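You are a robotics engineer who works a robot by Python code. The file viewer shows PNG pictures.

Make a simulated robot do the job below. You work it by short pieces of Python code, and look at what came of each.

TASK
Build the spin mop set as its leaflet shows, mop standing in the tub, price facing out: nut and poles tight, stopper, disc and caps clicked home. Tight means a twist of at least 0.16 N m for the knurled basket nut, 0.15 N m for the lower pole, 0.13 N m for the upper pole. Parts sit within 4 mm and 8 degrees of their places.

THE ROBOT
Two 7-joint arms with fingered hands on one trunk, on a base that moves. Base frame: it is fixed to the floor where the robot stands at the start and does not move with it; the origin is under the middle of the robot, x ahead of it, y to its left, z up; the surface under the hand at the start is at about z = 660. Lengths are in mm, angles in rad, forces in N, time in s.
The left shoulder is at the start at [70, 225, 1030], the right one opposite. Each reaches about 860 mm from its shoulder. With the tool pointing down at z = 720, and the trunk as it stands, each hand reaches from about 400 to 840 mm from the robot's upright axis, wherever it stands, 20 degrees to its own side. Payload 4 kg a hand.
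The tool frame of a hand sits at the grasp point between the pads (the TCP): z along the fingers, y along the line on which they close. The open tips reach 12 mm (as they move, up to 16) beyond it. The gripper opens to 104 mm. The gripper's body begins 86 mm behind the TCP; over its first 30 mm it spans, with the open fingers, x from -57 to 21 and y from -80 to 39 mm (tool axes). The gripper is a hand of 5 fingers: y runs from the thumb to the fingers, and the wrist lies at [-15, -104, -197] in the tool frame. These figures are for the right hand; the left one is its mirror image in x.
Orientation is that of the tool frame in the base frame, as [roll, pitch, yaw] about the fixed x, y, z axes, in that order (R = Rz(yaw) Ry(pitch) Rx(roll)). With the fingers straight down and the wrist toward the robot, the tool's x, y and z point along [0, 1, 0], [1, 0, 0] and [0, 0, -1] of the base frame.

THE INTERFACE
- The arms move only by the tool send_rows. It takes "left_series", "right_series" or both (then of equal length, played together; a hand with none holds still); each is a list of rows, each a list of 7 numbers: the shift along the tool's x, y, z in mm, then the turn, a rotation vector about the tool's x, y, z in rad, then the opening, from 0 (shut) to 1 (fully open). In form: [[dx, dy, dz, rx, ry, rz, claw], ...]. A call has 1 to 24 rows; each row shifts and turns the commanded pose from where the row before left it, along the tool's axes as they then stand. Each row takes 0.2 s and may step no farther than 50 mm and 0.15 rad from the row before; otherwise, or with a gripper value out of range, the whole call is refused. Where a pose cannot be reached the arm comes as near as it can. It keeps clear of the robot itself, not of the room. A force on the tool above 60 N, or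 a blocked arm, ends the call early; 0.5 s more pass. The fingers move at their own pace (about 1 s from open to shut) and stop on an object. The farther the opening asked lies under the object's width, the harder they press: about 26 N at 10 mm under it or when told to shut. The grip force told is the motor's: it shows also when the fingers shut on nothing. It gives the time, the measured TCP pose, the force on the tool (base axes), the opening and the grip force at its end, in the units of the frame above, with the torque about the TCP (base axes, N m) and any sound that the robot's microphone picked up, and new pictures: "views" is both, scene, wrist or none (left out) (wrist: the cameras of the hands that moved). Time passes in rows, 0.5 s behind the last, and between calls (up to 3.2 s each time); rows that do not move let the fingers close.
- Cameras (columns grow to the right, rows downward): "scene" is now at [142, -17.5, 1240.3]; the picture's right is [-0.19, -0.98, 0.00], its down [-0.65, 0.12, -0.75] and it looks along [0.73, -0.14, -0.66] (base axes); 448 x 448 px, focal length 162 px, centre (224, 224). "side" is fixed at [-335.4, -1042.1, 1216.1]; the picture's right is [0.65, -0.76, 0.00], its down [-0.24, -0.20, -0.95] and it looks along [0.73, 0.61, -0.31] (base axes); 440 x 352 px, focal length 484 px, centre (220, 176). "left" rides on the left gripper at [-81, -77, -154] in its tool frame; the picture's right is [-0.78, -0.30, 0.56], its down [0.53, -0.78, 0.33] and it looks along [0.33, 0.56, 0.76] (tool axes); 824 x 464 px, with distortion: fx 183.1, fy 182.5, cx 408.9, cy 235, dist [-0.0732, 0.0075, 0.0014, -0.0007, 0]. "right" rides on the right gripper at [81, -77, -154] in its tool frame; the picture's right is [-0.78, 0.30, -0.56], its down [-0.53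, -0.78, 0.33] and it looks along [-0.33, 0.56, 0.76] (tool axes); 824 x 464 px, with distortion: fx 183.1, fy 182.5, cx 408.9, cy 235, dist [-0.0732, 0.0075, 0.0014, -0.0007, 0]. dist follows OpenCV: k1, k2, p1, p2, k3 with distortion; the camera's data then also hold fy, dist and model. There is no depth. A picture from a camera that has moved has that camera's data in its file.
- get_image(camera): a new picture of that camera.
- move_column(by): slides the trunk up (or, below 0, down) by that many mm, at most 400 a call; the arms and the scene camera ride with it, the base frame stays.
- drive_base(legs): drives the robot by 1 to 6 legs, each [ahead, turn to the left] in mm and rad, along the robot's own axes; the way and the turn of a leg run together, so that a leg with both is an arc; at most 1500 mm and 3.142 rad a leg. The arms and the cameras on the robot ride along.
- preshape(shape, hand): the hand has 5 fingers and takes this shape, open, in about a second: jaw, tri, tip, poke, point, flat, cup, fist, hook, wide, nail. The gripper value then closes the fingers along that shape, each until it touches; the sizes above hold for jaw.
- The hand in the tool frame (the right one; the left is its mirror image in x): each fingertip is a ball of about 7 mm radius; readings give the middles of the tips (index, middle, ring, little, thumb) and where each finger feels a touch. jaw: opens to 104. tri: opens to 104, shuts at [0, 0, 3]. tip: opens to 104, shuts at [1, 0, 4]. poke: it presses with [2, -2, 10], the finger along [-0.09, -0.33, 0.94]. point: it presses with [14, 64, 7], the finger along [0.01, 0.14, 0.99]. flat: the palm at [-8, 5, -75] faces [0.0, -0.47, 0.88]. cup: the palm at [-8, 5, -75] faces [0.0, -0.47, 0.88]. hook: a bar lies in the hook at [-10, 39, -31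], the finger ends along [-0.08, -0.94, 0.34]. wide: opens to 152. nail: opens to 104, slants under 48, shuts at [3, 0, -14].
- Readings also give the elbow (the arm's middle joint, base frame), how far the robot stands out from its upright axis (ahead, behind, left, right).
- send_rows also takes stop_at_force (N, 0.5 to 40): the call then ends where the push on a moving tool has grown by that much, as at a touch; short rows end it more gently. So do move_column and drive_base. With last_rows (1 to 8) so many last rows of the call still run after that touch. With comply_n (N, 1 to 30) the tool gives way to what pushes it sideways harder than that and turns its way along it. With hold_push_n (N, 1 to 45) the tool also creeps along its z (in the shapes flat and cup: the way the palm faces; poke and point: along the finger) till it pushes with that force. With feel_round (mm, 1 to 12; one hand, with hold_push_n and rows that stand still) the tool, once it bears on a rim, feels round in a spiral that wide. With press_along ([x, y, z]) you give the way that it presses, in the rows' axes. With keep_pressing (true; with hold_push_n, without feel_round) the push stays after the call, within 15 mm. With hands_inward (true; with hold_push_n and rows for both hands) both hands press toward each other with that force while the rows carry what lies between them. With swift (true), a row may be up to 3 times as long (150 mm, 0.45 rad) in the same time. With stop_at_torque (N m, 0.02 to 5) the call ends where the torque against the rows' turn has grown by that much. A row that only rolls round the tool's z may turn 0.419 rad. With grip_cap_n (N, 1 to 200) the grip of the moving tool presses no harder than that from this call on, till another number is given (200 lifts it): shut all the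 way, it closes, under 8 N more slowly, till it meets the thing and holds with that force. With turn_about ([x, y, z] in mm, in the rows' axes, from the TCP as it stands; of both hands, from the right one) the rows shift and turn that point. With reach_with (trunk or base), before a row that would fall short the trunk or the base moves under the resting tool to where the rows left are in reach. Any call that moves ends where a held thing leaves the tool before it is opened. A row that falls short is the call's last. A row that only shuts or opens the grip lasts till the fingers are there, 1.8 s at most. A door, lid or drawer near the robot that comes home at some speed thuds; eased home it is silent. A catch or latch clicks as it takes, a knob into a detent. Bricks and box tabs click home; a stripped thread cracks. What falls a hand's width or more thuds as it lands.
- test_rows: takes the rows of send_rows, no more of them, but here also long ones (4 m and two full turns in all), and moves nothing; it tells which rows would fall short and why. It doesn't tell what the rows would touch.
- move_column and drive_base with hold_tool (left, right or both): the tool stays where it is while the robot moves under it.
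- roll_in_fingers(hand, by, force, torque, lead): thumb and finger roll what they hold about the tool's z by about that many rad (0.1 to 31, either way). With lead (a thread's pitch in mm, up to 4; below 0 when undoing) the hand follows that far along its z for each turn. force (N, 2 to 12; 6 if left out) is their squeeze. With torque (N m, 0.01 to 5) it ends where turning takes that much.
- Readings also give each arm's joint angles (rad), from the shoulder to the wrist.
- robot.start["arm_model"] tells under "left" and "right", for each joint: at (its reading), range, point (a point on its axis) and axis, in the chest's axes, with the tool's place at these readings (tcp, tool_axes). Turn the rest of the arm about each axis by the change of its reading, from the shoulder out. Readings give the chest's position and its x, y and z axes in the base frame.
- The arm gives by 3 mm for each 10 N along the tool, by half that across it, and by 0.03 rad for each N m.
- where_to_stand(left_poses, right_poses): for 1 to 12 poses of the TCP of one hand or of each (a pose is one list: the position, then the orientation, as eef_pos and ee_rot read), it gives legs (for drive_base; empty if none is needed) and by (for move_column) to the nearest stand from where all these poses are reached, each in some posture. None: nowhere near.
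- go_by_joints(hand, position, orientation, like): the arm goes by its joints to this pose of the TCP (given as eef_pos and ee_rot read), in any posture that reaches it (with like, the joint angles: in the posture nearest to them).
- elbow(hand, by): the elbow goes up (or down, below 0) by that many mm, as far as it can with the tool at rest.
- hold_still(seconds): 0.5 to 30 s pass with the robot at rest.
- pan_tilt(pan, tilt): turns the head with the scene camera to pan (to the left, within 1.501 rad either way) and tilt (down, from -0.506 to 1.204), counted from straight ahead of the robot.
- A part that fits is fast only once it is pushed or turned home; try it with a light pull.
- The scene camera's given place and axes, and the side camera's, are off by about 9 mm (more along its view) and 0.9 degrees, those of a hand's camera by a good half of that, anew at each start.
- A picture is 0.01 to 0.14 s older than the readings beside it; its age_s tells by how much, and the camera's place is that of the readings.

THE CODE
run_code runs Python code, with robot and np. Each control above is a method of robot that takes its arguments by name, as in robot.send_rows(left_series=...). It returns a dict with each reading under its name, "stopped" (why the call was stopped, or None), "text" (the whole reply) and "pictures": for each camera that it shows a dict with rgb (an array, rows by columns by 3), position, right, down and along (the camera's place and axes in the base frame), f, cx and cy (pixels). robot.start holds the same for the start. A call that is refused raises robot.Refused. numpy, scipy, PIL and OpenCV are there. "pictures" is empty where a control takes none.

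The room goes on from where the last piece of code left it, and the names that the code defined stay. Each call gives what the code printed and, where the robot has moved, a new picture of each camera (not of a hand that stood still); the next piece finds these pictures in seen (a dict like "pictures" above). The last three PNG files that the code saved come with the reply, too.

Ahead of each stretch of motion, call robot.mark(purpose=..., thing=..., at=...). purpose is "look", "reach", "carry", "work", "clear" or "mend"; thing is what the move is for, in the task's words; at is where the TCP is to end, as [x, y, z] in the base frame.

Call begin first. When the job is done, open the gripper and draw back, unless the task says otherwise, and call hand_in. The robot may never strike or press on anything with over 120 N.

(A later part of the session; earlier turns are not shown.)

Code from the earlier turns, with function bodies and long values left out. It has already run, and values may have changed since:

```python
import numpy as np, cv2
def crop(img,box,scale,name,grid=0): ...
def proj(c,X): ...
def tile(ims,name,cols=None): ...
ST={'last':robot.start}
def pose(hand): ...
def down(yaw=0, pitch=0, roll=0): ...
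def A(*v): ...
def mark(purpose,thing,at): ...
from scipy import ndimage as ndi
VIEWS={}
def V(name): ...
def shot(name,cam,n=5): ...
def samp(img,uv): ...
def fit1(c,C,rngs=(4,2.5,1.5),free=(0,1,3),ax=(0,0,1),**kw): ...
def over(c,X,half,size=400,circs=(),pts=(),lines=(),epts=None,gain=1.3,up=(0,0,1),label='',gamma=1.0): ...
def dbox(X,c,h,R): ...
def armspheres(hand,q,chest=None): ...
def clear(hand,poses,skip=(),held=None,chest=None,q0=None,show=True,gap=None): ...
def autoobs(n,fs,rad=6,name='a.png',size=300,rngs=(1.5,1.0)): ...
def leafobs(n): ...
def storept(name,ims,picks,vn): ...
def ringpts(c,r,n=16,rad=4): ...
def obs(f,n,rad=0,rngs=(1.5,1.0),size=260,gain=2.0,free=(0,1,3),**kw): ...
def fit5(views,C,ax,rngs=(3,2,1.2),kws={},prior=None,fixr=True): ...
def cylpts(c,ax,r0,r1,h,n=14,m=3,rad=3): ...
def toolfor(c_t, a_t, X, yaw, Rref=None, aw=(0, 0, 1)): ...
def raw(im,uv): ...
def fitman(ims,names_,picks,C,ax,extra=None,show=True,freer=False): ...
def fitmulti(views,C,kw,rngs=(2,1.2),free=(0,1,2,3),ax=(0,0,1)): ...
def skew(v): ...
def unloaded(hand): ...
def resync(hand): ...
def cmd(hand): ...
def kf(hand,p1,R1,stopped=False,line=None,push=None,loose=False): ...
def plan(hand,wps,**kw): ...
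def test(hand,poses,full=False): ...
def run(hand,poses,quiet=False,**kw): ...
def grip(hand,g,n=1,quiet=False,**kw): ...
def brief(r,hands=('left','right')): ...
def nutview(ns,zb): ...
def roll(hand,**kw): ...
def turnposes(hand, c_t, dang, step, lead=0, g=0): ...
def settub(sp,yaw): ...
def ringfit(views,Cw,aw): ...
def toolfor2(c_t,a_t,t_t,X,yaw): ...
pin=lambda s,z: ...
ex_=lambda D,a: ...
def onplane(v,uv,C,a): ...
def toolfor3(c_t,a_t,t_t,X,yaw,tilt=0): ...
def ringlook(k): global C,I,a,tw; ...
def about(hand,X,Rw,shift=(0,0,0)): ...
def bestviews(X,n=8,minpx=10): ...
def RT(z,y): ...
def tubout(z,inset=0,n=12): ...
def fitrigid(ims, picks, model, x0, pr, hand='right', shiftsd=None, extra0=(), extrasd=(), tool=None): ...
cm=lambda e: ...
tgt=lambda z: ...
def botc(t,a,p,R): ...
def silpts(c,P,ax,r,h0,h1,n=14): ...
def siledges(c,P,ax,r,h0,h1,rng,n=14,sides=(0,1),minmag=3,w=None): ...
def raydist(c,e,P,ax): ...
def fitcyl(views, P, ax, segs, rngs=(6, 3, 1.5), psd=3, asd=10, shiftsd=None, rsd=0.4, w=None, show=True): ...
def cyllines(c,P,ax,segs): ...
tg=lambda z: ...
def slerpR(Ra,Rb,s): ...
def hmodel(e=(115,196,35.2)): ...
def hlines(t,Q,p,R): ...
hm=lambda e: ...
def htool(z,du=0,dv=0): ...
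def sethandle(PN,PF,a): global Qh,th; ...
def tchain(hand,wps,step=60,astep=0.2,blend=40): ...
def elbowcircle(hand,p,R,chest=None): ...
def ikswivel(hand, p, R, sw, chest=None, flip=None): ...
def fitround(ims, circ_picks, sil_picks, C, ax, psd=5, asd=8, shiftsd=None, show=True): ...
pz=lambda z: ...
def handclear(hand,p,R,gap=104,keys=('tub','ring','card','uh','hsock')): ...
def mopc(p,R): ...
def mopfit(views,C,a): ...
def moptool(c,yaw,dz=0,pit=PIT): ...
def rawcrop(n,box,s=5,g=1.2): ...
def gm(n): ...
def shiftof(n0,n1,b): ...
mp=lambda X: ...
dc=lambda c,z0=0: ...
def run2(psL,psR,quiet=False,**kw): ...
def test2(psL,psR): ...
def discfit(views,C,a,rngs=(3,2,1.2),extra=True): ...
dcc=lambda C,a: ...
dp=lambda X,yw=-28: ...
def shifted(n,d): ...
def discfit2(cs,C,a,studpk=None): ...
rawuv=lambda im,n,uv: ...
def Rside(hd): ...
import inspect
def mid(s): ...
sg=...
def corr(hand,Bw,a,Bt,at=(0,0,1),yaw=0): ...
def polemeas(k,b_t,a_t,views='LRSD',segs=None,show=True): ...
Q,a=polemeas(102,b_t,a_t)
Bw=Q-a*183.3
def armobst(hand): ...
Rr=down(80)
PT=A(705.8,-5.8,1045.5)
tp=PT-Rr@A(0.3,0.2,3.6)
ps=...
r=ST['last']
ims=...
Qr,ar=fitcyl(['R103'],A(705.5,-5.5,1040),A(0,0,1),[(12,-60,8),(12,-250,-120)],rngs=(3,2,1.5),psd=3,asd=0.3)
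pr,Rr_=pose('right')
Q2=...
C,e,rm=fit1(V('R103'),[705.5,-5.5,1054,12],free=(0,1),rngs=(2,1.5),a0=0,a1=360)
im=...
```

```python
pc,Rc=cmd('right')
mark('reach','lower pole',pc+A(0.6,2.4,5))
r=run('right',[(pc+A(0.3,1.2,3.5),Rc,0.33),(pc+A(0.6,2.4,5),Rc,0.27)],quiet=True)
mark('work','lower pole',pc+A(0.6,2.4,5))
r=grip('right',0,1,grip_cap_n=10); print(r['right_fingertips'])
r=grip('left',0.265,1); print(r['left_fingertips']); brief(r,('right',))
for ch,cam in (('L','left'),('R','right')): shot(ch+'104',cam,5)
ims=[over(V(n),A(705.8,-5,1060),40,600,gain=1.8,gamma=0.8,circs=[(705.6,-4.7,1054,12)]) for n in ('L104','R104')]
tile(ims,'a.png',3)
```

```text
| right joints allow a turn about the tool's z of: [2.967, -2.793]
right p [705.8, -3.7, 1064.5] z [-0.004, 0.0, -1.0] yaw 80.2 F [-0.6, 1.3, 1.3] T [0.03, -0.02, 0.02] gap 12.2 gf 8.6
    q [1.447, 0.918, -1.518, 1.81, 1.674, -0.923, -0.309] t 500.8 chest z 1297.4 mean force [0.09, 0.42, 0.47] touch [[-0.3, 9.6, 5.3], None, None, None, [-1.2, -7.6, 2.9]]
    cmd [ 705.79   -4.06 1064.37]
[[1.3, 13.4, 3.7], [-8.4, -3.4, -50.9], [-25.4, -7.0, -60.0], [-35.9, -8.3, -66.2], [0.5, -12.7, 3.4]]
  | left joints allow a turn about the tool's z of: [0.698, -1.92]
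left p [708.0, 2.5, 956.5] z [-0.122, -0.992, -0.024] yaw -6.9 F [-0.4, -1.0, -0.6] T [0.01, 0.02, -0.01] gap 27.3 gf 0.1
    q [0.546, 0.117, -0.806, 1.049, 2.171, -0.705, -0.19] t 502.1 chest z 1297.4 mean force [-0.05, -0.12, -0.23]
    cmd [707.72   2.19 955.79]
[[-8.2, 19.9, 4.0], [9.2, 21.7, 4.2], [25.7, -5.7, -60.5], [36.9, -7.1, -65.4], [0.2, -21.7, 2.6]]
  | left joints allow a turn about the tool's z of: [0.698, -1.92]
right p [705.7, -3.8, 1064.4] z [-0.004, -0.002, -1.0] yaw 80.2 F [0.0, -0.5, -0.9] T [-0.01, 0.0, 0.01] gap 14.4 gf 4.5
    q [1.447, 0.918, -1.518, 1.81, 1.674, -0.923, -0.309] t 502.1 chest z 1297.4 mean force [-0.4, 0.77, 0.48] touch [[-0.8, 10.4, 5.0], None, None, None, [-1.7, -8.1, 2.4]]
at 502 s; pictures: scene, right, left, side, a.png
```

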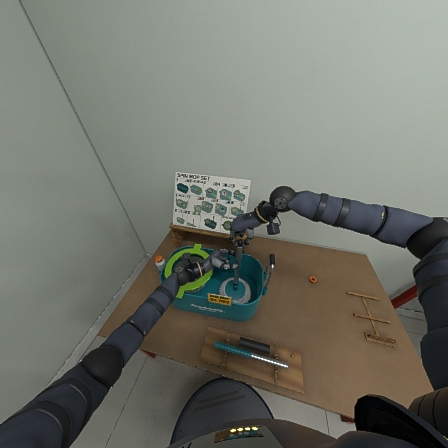

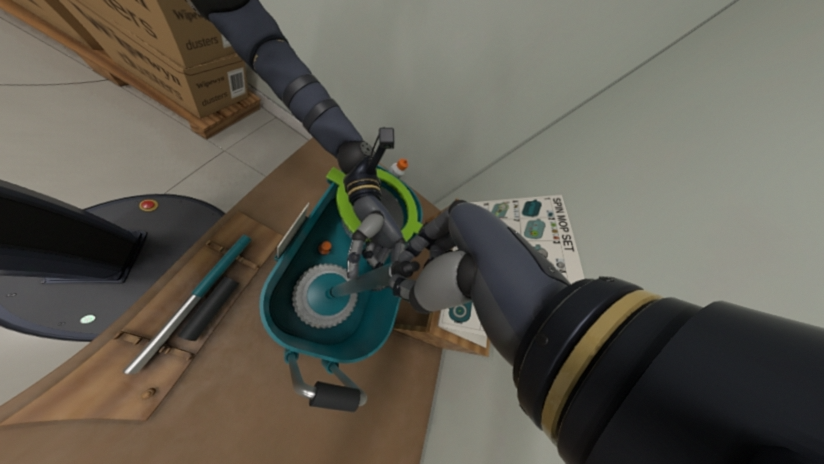

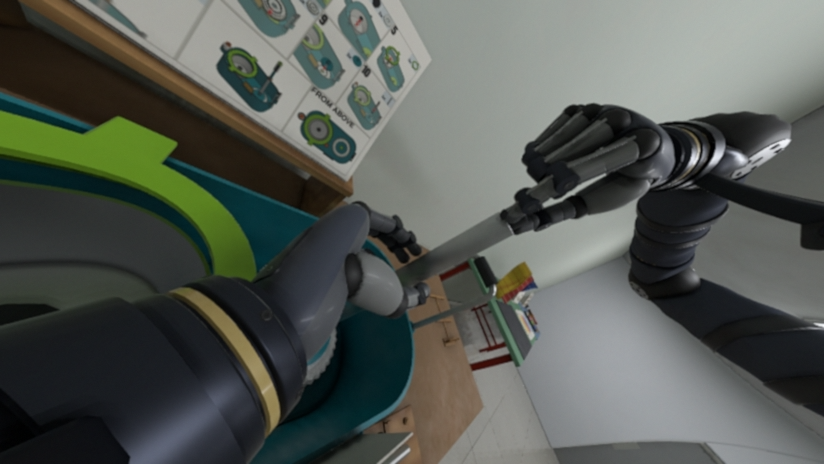

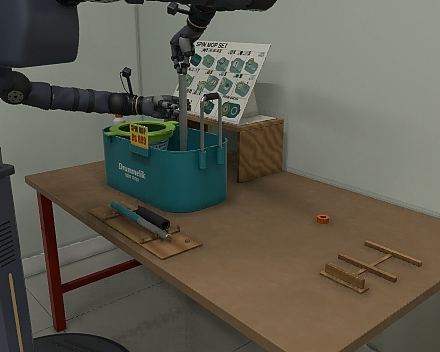

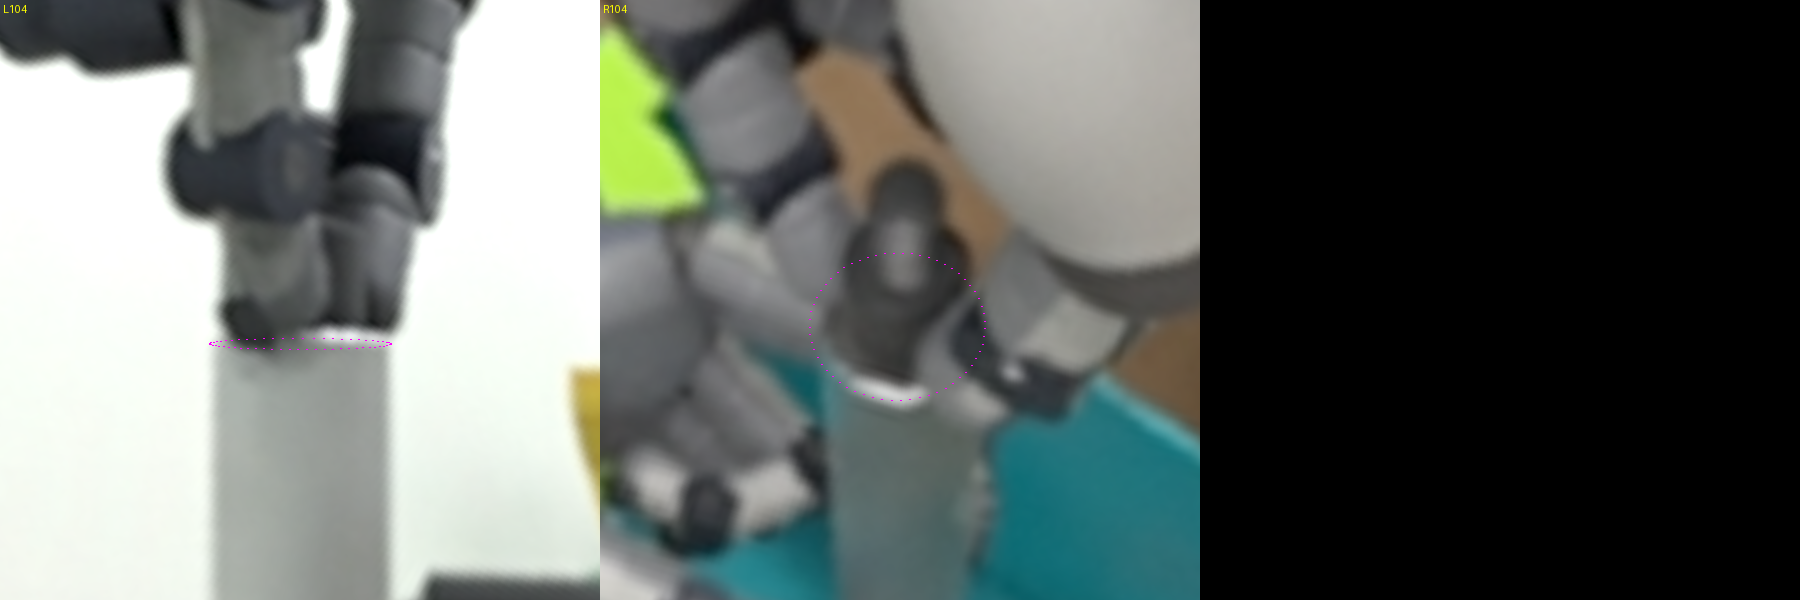

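```python
def fixedview(n,ref):
    c=dict(V(ref)); c['rgb']=V(n)['rgb']; c['name']=n; return c
r=roll('right',by=6.28,force=6,torque=0.08,lead=1.5)
for ch,cam in (('L','left'),('R','right')): shot(ch+'105',cam,5)
ims=[over(fixedview(n,'L104'),A(705.8,-5,1055),25,600,gain=1.6,gamma=0.8,circs=[(705.6,-4.7,1054,12),(705.6,-4.7,1049,12)]) for n in ('L104','L105')]
ims+=[over(V('R105'),A(705.8,-5,1060),40,600,gain=1.8,gamma=0.8)]
ims+=[over(V(n),A(705.8,-5,740),90,600,gain=1.8,gamma=0.8) for n in ('R104','R105')]
tile(ims,'a.png',3)
```

```text
| fingers rolled: 6.231
  | strokes: 8
right p [706.3, -5.4, 1061.9] z [-0.004, -0.002, -1.0] yaw 80.1 F [-0.1, 0.2, -0.6] T [0.04, -0.01, -0.01] gap 23.4 gf 0.1
    q [1.445, 0.918, -1.518, 1.806, 1.674, -0.922, -0.312] t 518.7 chest z 1297.4
[[4.4, 17.1, 4.3], [-8.7, -2.9, -48.0], [-23.8, -5.8, -56.4], [-35.9, -8.1, -63.3], [-3.6, -18.3, 2.6]]
at 519 s; pictures: scene, right, side, a.png
```

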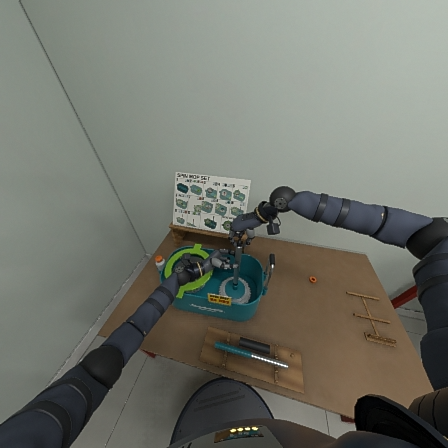

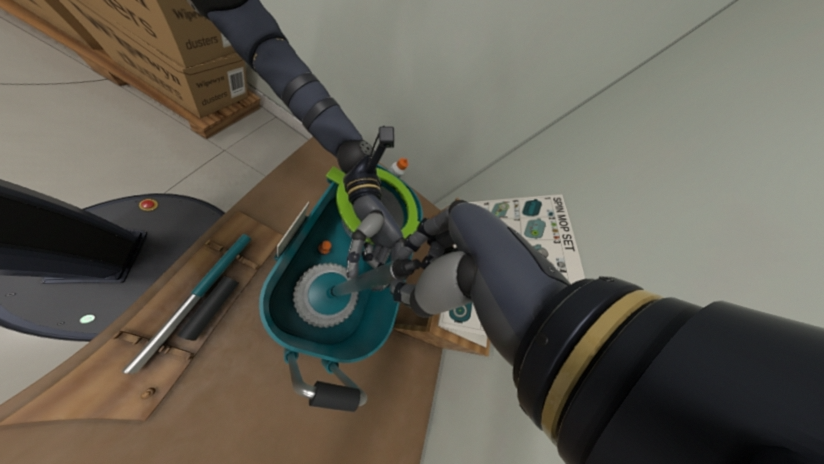

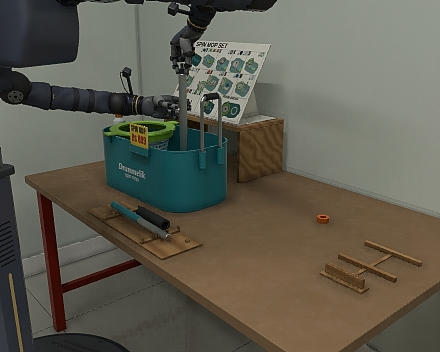

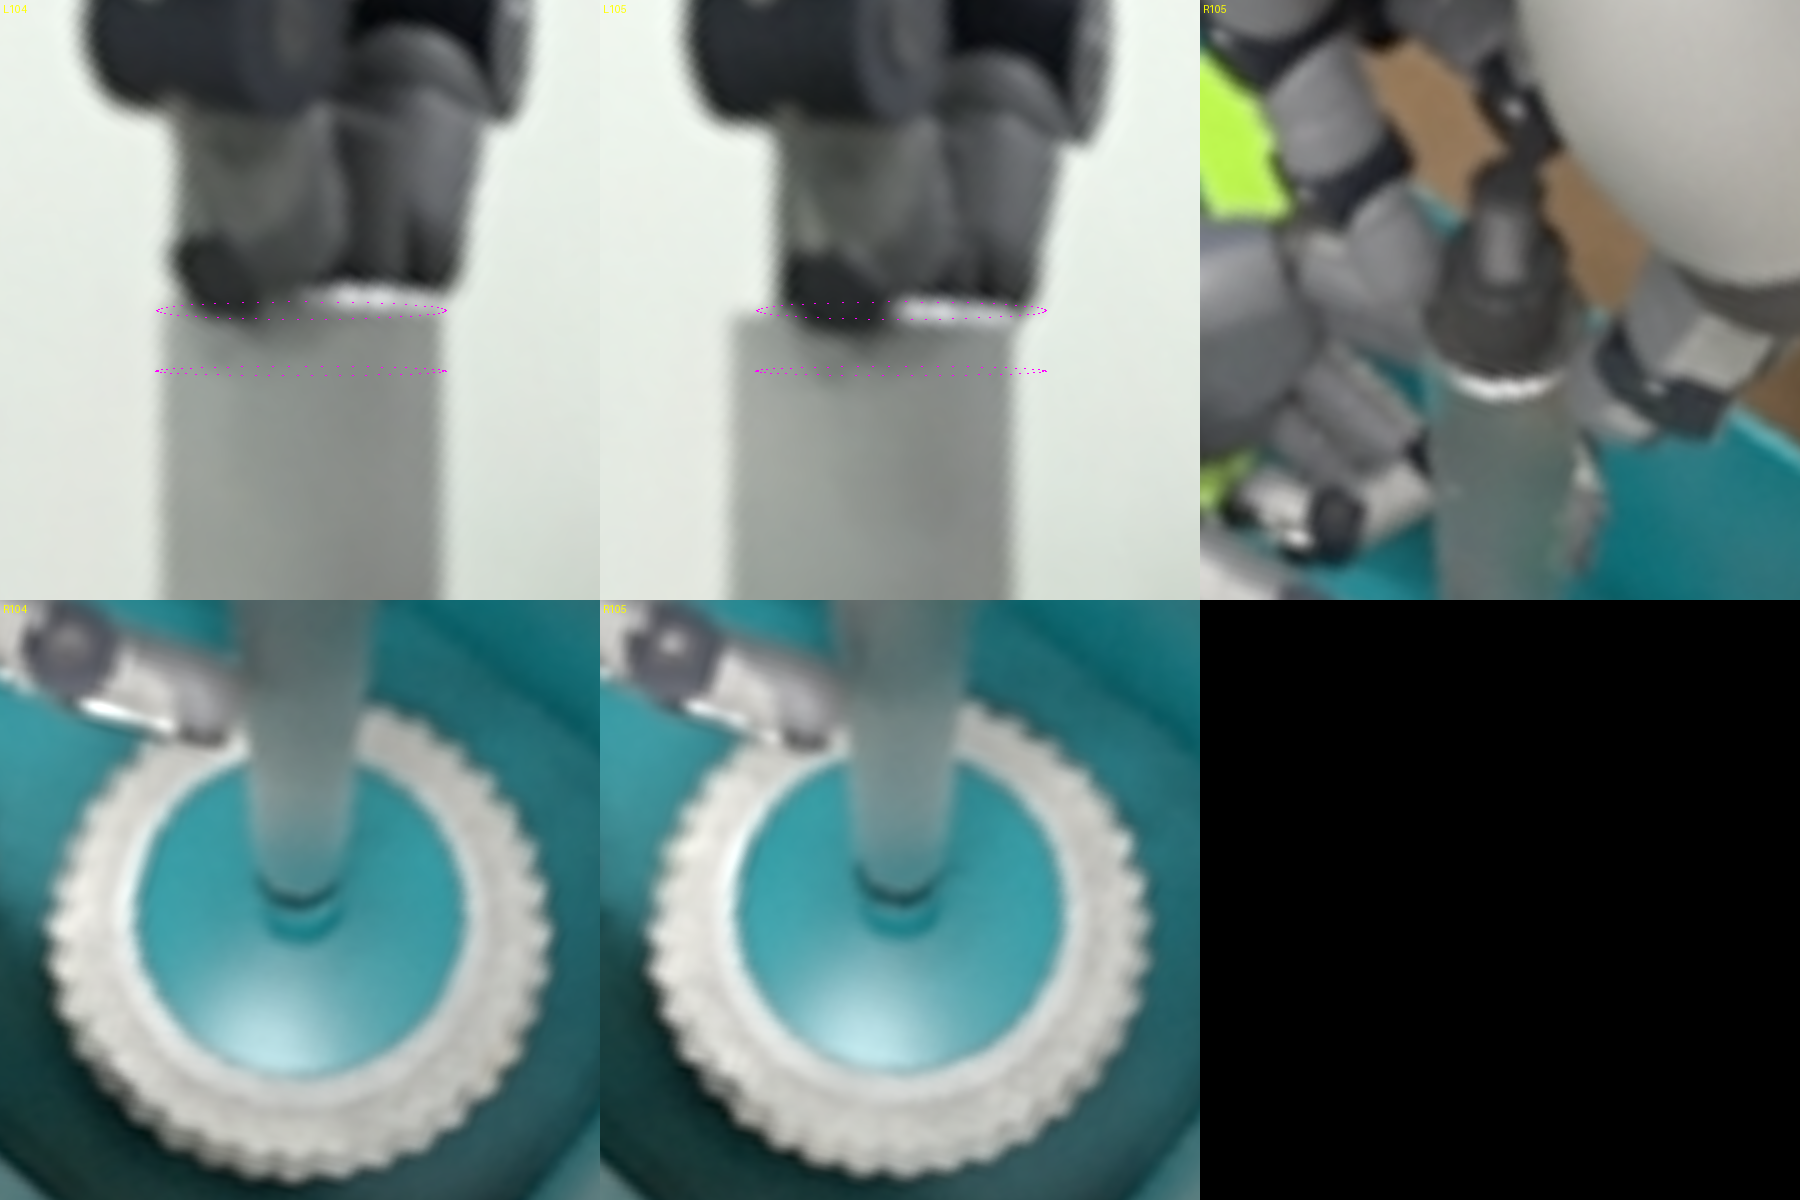

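```python
mark('work','lower pole',cmd('right')[0]-A(0,0,4))
r=roll('right',by=18.8,force=6,torque=0.06,lead=1.25)
for ch,cam in (('L','left'),('R','right')): shot(ch+'106',cam,5)
ims=[over(fixedview(n,'L104'),A(705.8,-5,1055),25,600,gain=1.6,gamma=0.8,circs=[(705.6,-4.7,1054,12),(705.6,-4.7,1049,12)]) for n in ('L105','L106')]
ims+=[over(V('R106'),A(705.8,-5,1060),40,600,gain=1.8,gamma=0.8)]
ims+=[over(V(n),A(705.8,-5,740),90,600,gain=1.8,gamma=0.8) for n in ('R105','R106')]
tile(ims,'a.png',3)
```

```text
| fingers rolled: 18.762
  | strokes: 21
right p [705.3, -5.1, 1058.5] z [-0.004, -0.002, -1.0] yaw 80.2 F [0.2, -0.1, -0.2] T [0.02, 0.01, 0.01] gap 21.8 gf 0.0
    q [1.438, 0.918, -1.52, 1.806, 1.669, -0.916, -0.312] t 563.0 chest z 1297.4 mean force [0.19, 0.5, 0.61] touch [[3.0, 14.5, 8.4], None, None, None, None]
[[4.8, 17.7, 4.7], [-7.7, -1.4, -52.5], [-25.8, -5.6, -59.8], [-37.0, -6.3, -66.2], [-4.2, -16.2, 2.8]]
at 563 s; pictures: scene, right, side, a.png
```

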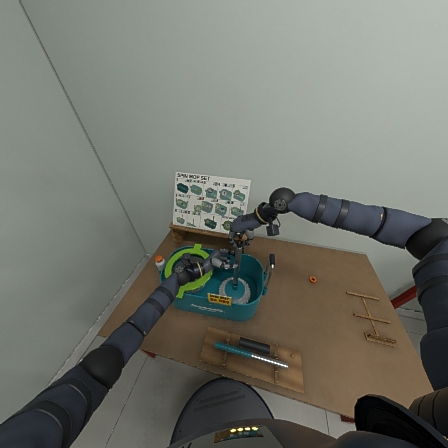

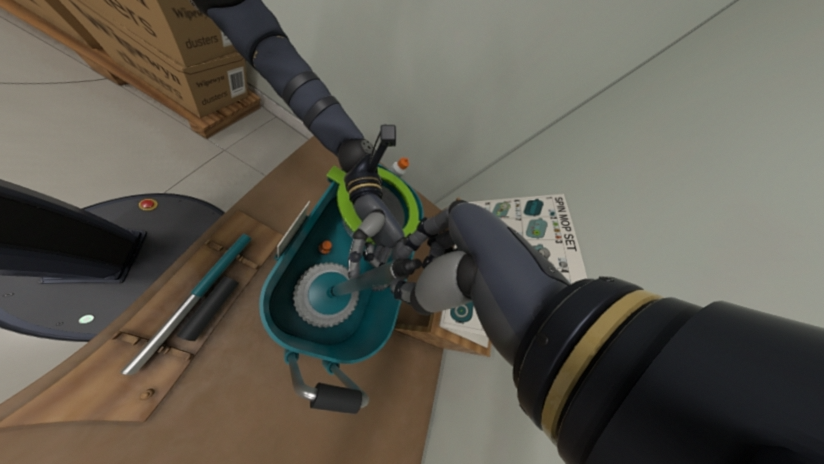

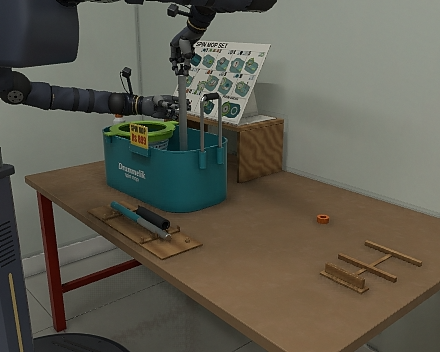

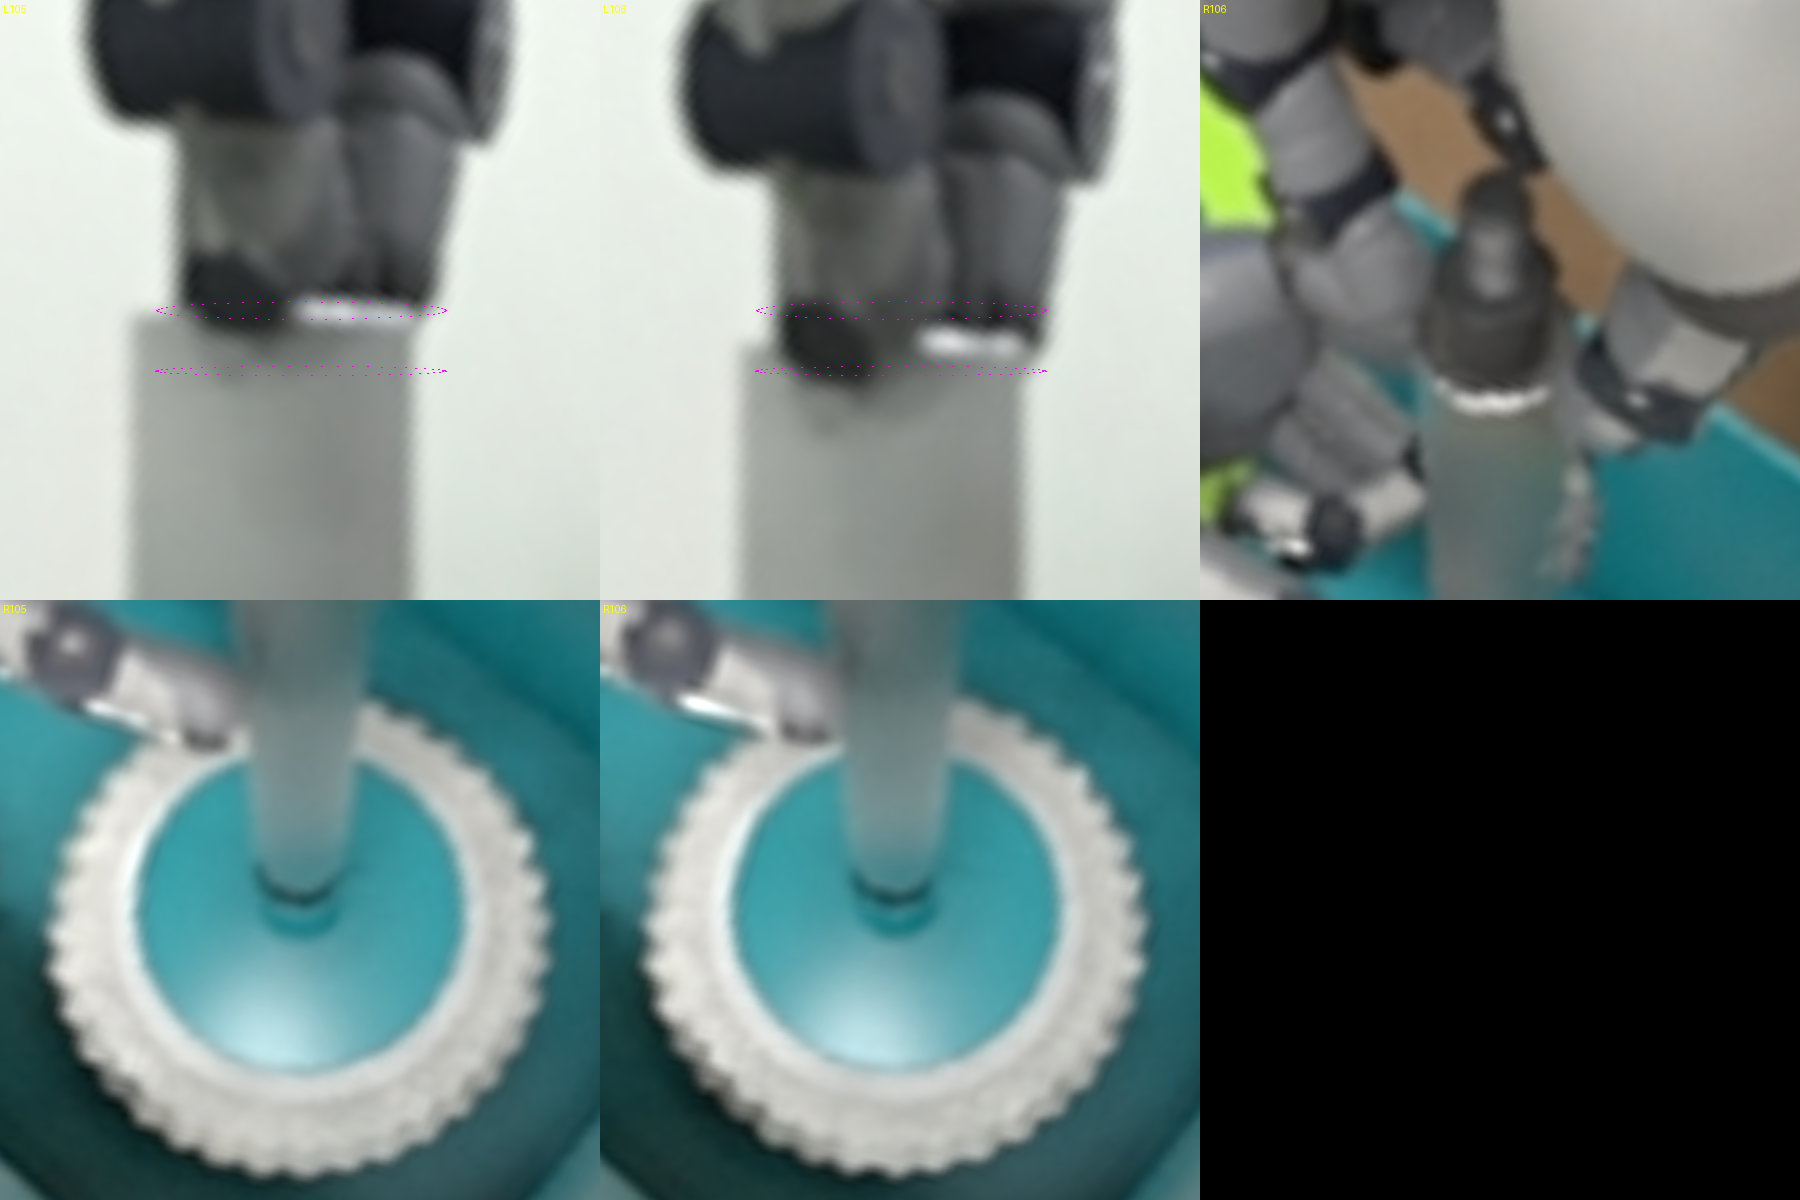

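```python
def mopphase(n,z=706,rr=(70,78),show=False):
    c=V(n); C,e,rm=fit1(c,[705.5,-5,717.5,52.4],free=(0,1))
    t=np.radians(np.arange(0,360,0.5)); rs=np.linspace(rr[0],rr[1],9)
    X=np.stack([C[0]+rs[:,None]*np.cos(t),C[1]+rs[:,None]*np.sin(t),np.full((len(rs),len(t)),z)],-1)
    uv=proj(c,X.reshape(-1,3)).reshape(len(rs),len(t),2); v=samp(np.asarray(c['rgb'],np.float32),uv)[...,0].mean(0)
    v=v-ndi.gaussian_filter1d(v,16,mode='wrap'); F=np.fft.rfft(v); k=20+np.abs(F[20:70]).argmax()
    return C[:2].round(1),k,round(float(np.abs(F[k])/360),1),round(float((-np.angle(F[k])/k*180/np.pi)%(360/k)),2)
for n in ('R97','R102','R103','R104','R105','R106'): print(n,mopphase(n,712),mopphase(n,712,(74,80)))
shot('S106','scene',8)
ims=[over(V(n),A(705.8,-5,765),25,600,gain=2.2,gamma=0.8,circs=[(705.6,-4.7,762,13)]) for n in ('S103','S106','R106')]
tile(ims,'a.png',3)
```

```text
R97 (array([706. ,  -3.8]), np.int64(34), 5.3, 8.93) (array([706. ,  -3.8]), np.int64(34), 4.1, 8.92)
R102 (array([705.8,  -3.6]), np.int64(34), 4.2, 8.86) (array([705.8,  -3.6]), np.int64(34), 3.4, 8.85)
R103 (array([707.5,  -5.3]), np.int64(37), 3.1, 8.63) (array([707.5,  -5.3]), np.int64(37), 4.0, 8.61)
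R104 (array([707.1,  -4. ]), np.int64(37), 3.2, 8.94) (array([707.1,  -4. ]), np.int64(37), 4.3, 8.82)
R105 (array([707.9,  -3.4]), np.int64(37), 3.1, 1.5) (array([707.9,  -3.4]), np.int64(37), 4.0, 1.49)
R106 (array([707.7,  -1.9]), np.int64(37), 3.6, 9.62) (array([707.7,  -1.9]), np.int64(37), 4.5, 9.63)
at 563 s; pictures: a.png
```

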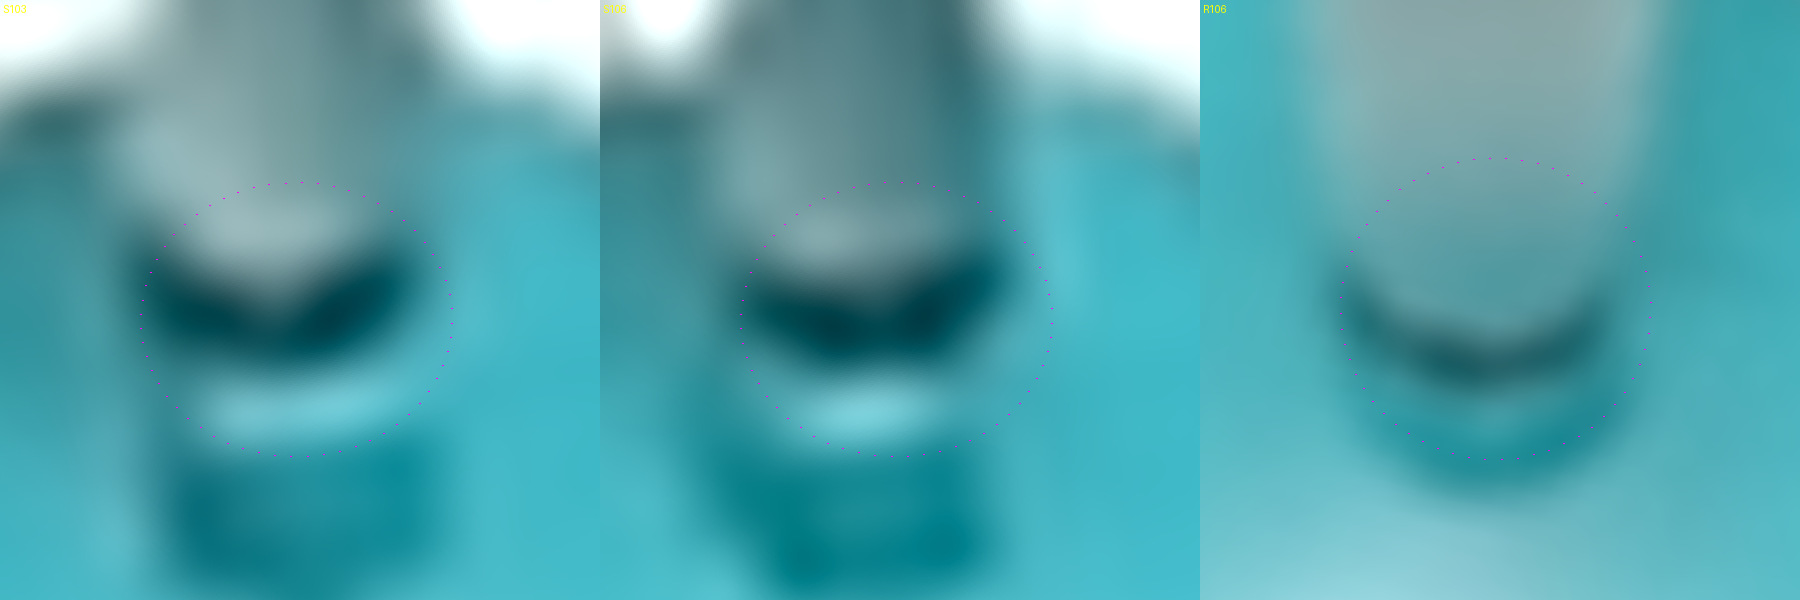

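```python
mark('work','lower pole',cmd('right')[0]-A(0,0,2))
r=roll('right',by=18.8,force=7,torque=0.06,lead=0.6)
for ch,cam in (('L','left'),('R','right'),('S','scene')): shot(ch+'107',cam,5)
print(mopphase('R107',712,(74,80)))
ims=[over(fixedview(n,'L104'),A(705.8,-5,1050),25,600,gain=1.6,gamma=0.8,circs=[(705.6,-4.7,1054,12),(705.6,-4.7,1049,12),(705.6,-4.7,1044,12)]) for n in ('L106','L107')]
ims+=[over(V('S107'),A(705.8,-5,765),25,600,gain=2.2,gamma=0.8,circs=[(705.6,-4.7,762,13)])]
tile(ims,'a.png',3)
```

```text
| fingers rolled: 18.832
  | strokes: 28
right p [705.9, -6.6, 1058.5] z [-0.004, -0.002, -1.0] yaw 80.2 F [0.8, -0.6, 0.1] T [-0.03, -0.03, -0.02] gap 21.6 gf 0.0
    q [1.435, 0.916, -1.52, 1.805, 1.667, -0.915, -0.316] t 620.5 chest z 1297.4 mean force [-0.04, -0.46, 1.53]
[[6.6, 20.0, 3.5], [-8.8, -3.1, -50.2], [-25.5, -6.4, -58.3], [-37.0, -6.1, -65.1], [-6.9, -13.3, 2.9]]
(array([705.1,  -4.9]), np.int64(37), 4.4, 7.07)
at 621 s; pictures: scene, side, a.png
```

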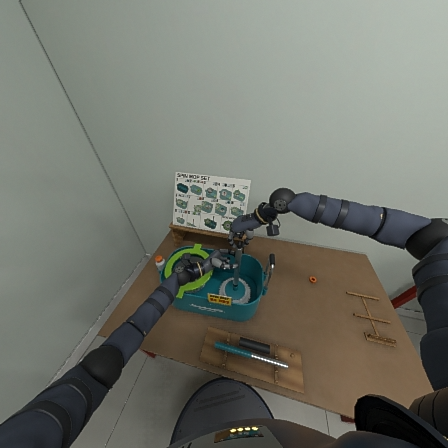

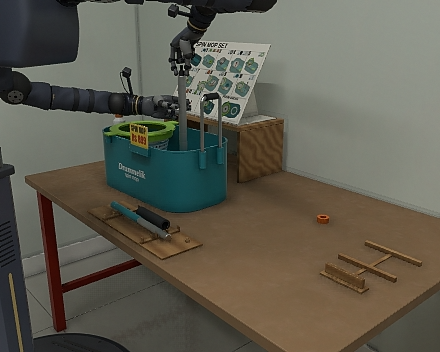

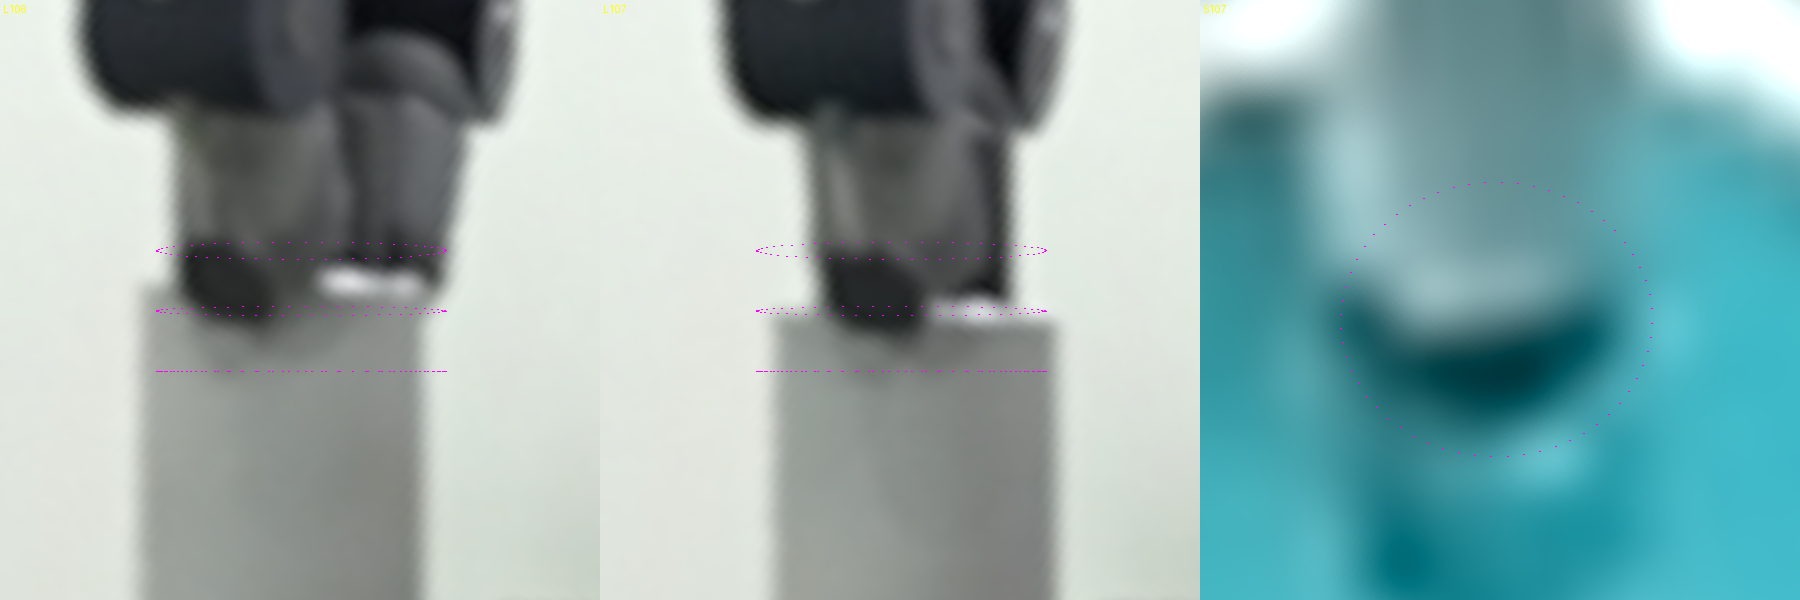

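```python
mark('work','lower pole',cmd('right')[0]-A(0,0,2))
r=roll('right',by=14,force=6,torque=0.05,lead=0.8)
for ch,cam in (('L','left'),('R','right'),('S','scene')): shot(ch+'108',cam,5)
print(mopphase('R108',712,(74,80)))
ims=[over(fixedview(n,'L104'),A(705.8,-5,1050),25,600,gain=1.6,gamma=0.8,circs=[(705.6,-4.7,1054,12),(705.6,-4.7,1049,12),(705.6,-4.7,1044,12)]) for n in ('L107','L108')]
ims+=[over(V('S108'),A(705.8,-5,765),25,600,gain=2.2,gamma=0.8,circs=[(705.6,-4.7,762,13)])]
tile(ims,'a.png',3)
```

```text
| fingers rolled: 14.015
  | strokes: 19
  | stopped: the twist at the wrist rose to the torque asked for
right p [706.8, -3.0, 1056.7] z [-0.001, 0.006, -1.0] yaw 79.0 F [0.3, 0.2, -0.1] T [-0.01, -0.01, -0.01] gap 37.6 gf 0.1
    q [1.422, 0.92, -1.508, 1.815, 1.642, -0.906, -0.286] t 670.5 chest z 1297.4
[[0.0, 25.3, 4.5], [-9.5, -3.7, -47.5], [-25.4, -7.2, -56.1], [-35.3, -9.5, -62.4], [0.2, -25.1, 1.6]]
(array([708.2,  -0.7]), np.int64(37), 4.9, 0.68)
at 670 s; pictures: scene, right, side, a.png
```

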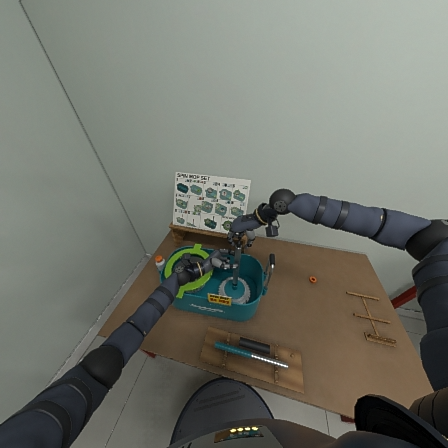

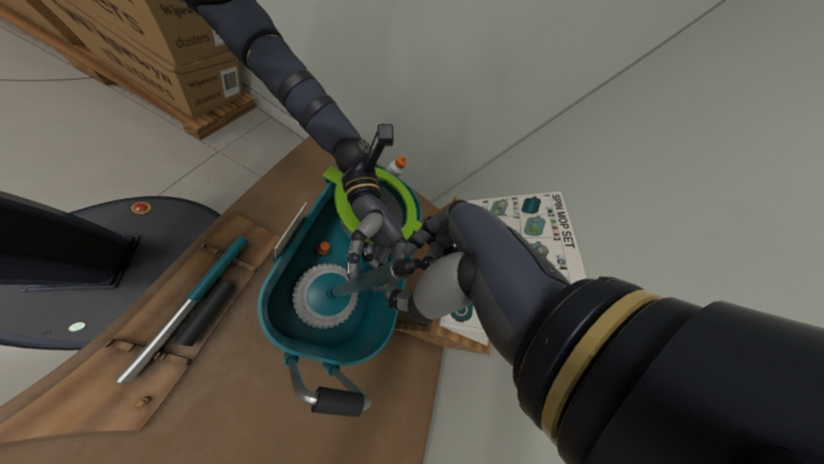

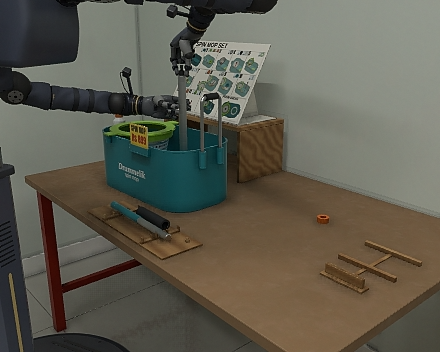

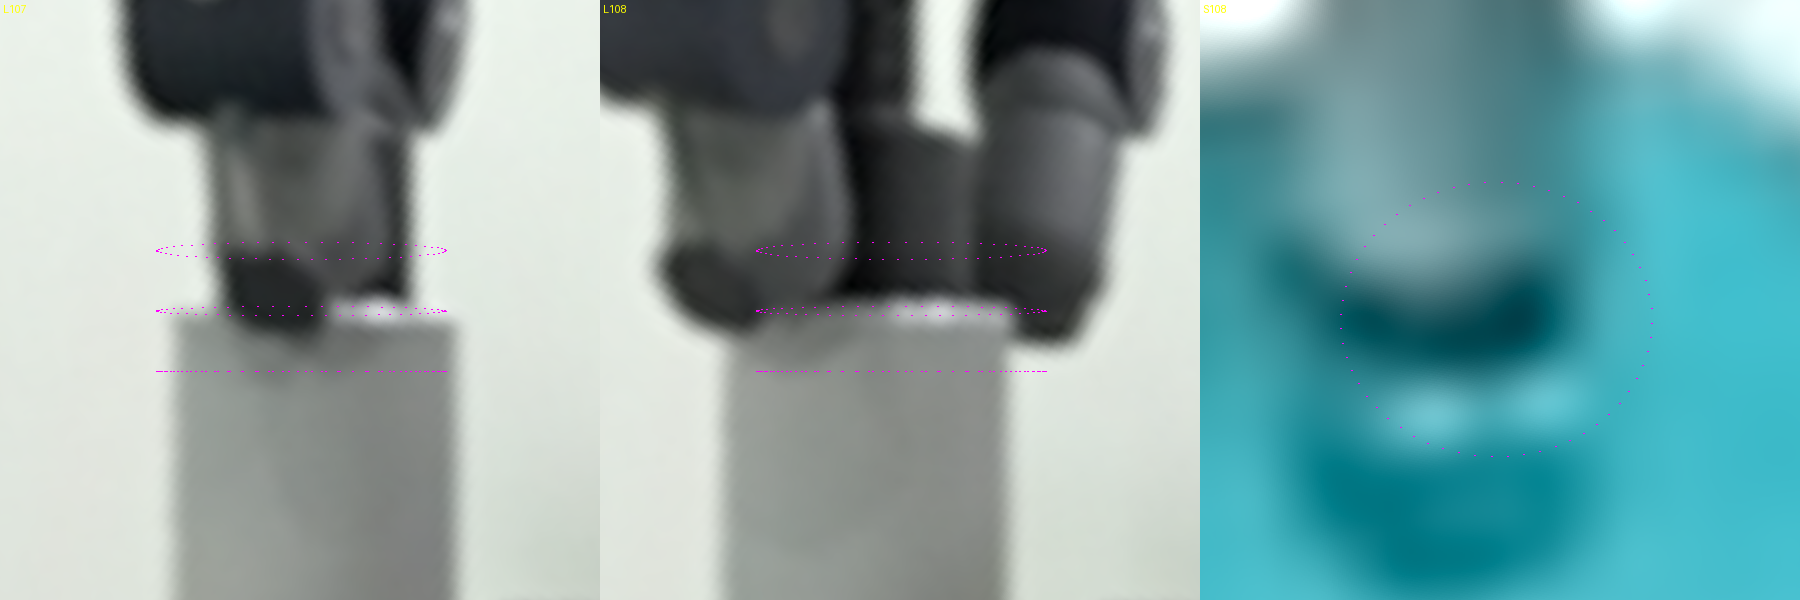

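```python
shot('D108','side',8); shot('D108b','side',8)
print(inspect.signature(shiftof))
d=np.abs(np.asarray(V('D108')['rgb'],float)-np.asarray(V('D101')['rgb'],float))*4
ims=[crop(V('D101')['rgb'],(90,40,250,220),3.5,None),crop(V('D108')['rgb'],(90,40,250,220),3.5,None),crop(d,(90,40,250,220),3.5,None)]
tile(ims,'a.png',3)
for n in ('S97','S103','S106','S107','S108'):
    C,e,rm=fit1(V(n),[706,-3,717.5,52.4],free=(0,1)); C2,e2,rm2=fit1(V(n),[731,215,854,112],free=(0,1)); print(n,C[:2],len(e),C2[:2],len(e2),C[:2]-C2[:2])
for n in ('R97','R103','R104','R105','R106','R107','R108'):
    C,e,rm=fit1(V(n),[706,-3,717.5,52.4],free=(0,1)); C2,e2,rm2=fit1(V(n),[731,215,854,112],free=(0,1)); print(n,C[:2],len(e),C2[:2],len(e2),C[:2]-C2[:2])
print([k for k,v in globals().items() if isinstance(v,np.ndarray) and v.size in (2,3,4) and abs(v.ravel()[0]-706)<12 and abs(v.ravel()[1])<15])
```

```text
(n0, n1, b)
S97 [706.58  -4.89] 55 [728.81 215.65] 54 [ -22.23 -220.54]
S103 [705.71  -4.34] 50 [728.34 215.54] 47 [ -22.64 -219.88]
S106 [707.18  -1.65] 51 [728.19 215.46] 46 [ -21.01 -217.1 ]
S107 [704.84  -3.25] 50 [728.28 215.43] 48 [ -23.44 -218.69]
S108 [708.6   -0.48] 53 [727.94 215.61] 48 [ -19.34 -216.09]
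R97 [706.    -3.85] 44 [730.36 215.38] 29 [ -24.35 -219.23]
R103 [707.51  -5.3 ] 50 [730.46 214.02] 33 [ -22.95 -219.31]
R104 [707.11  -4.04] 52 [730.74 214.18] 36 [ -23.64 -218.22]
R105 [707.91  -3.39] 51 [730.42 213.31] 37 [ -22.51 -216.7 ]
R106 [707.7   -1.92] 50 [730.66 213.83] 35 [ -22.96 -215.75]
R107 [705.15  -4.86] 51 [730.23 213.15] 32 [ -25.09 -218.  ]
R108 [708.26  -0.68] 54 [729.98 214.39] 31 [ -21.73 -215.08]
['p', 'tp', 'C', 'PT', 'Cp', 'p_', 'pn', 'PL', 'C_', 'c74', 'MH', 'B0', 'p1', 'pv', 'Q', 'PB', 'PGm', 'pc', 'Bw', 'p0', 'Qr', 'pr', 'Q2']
at 670 s; pictures: a.png
```

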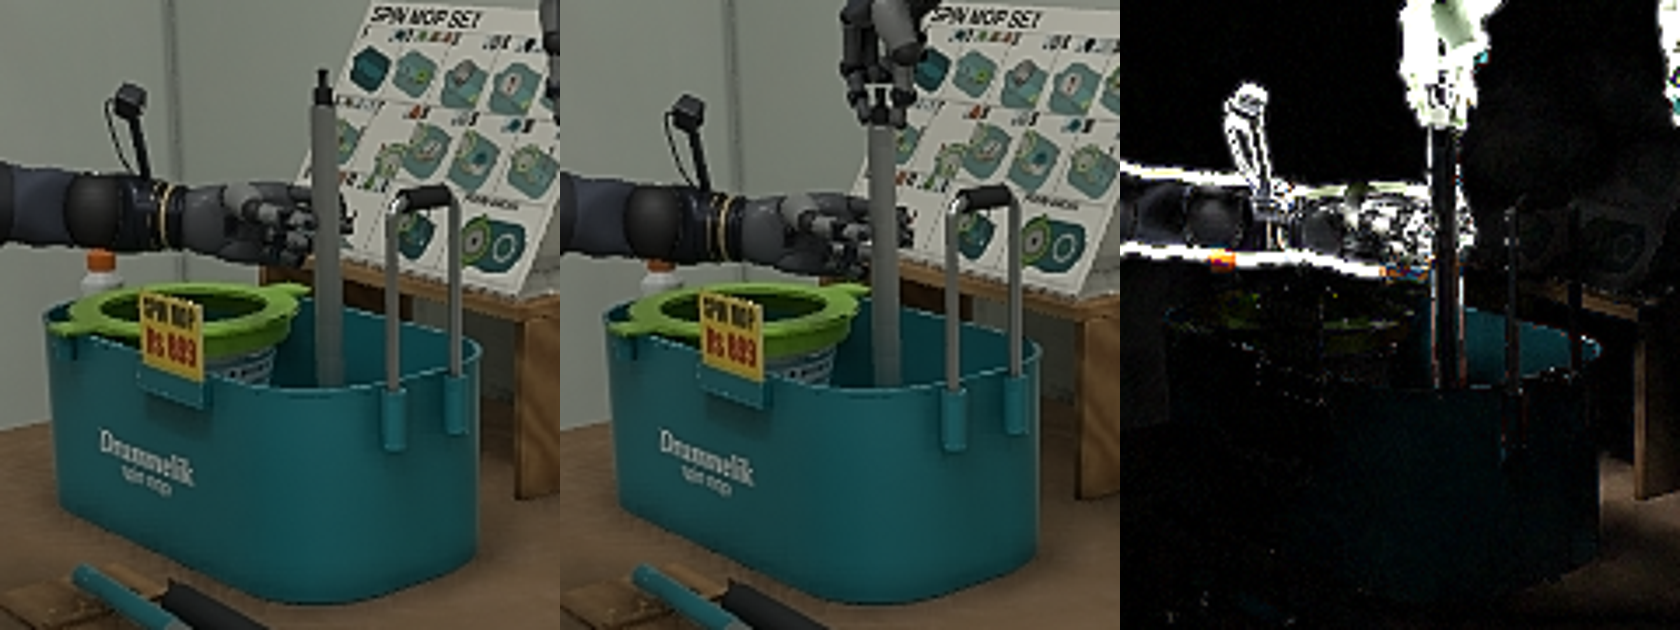

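```python
for k in ('Cp','PL','C_','c74','B0','pv'): print(k,globals()[k])
print(bestviews(A(706,-3,700),30))
vs=[n for n in VIEWS if n[0] in 'RL' and n[1:].isdigit() and 78<=int(n[1:])<=96]
print(vs)
ims=[over(V(n),A(706,-3,695),100,300,gain=1.7,gamma=0.8) for n in vs]
tile(ims,'a.png',6)
```

```text
Cp [707.02  -4.55 682.02  70.46]
PL [707.02  -4.55   0.  ]
C_ [700.74  -1.56 737.23]
c74 [707.1   -4.79 682.    70.49]
B0 [701.   -3.  725.7]
pv [703.32  -0.41 973.  ]
[('R24', np.float64(1.34)), ('R20', np.float64(1.16)), ('L11', np.float64(1.14)), ('L93', np.float64(1.07)), ('L6', np.float64(1.04)), ('R29', np.float64(1.03)), ('L10', np.float64(1.02)), ('R36', np.float64(0.95)), ('R35', np.float64(0.93)), ('R38', np.float64(0.93)), ('R37', np.float64(0.93)), ('R34', np.float64(0.92)), ('L9', np.float64(0.88)), ('R28', np.float64(0.88)), ('R90', np.float64(0.86)), ('R33', np.float64(0.84)), ('L95', np.float64(0.79)), ('R30', np.float64(0.79)), ('R89', np.float64(0.78)), ('L96', np.float64(0.78)), ('L94', np.float64(0.73)), ('L15', np.float64(0.73)), ('R91', np.float64(0.71)), ('L99', np.float64(0.67)), ('L100', np.float64(0.67)), ('R43', np.float64(0.66)), ('L105', np.float64(0.66)), ('L107', np.float64(0.66)), ('L108', np.float64(0.66)), ('L106', np.float64(0.66))]
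['R78', 'L78', 'R79', 'R80', 'R81', 'R82', 'R83', 'R84', 'R85', 'R86', 'R87', 'R88', 'R89', 'L89', 'R90', 'R91', 'L92', 'R92', 'L93', 'L94', 'R94', 'L95', 'R95', 'L96', 'R96']
at 670 s; pictures: a.png
```

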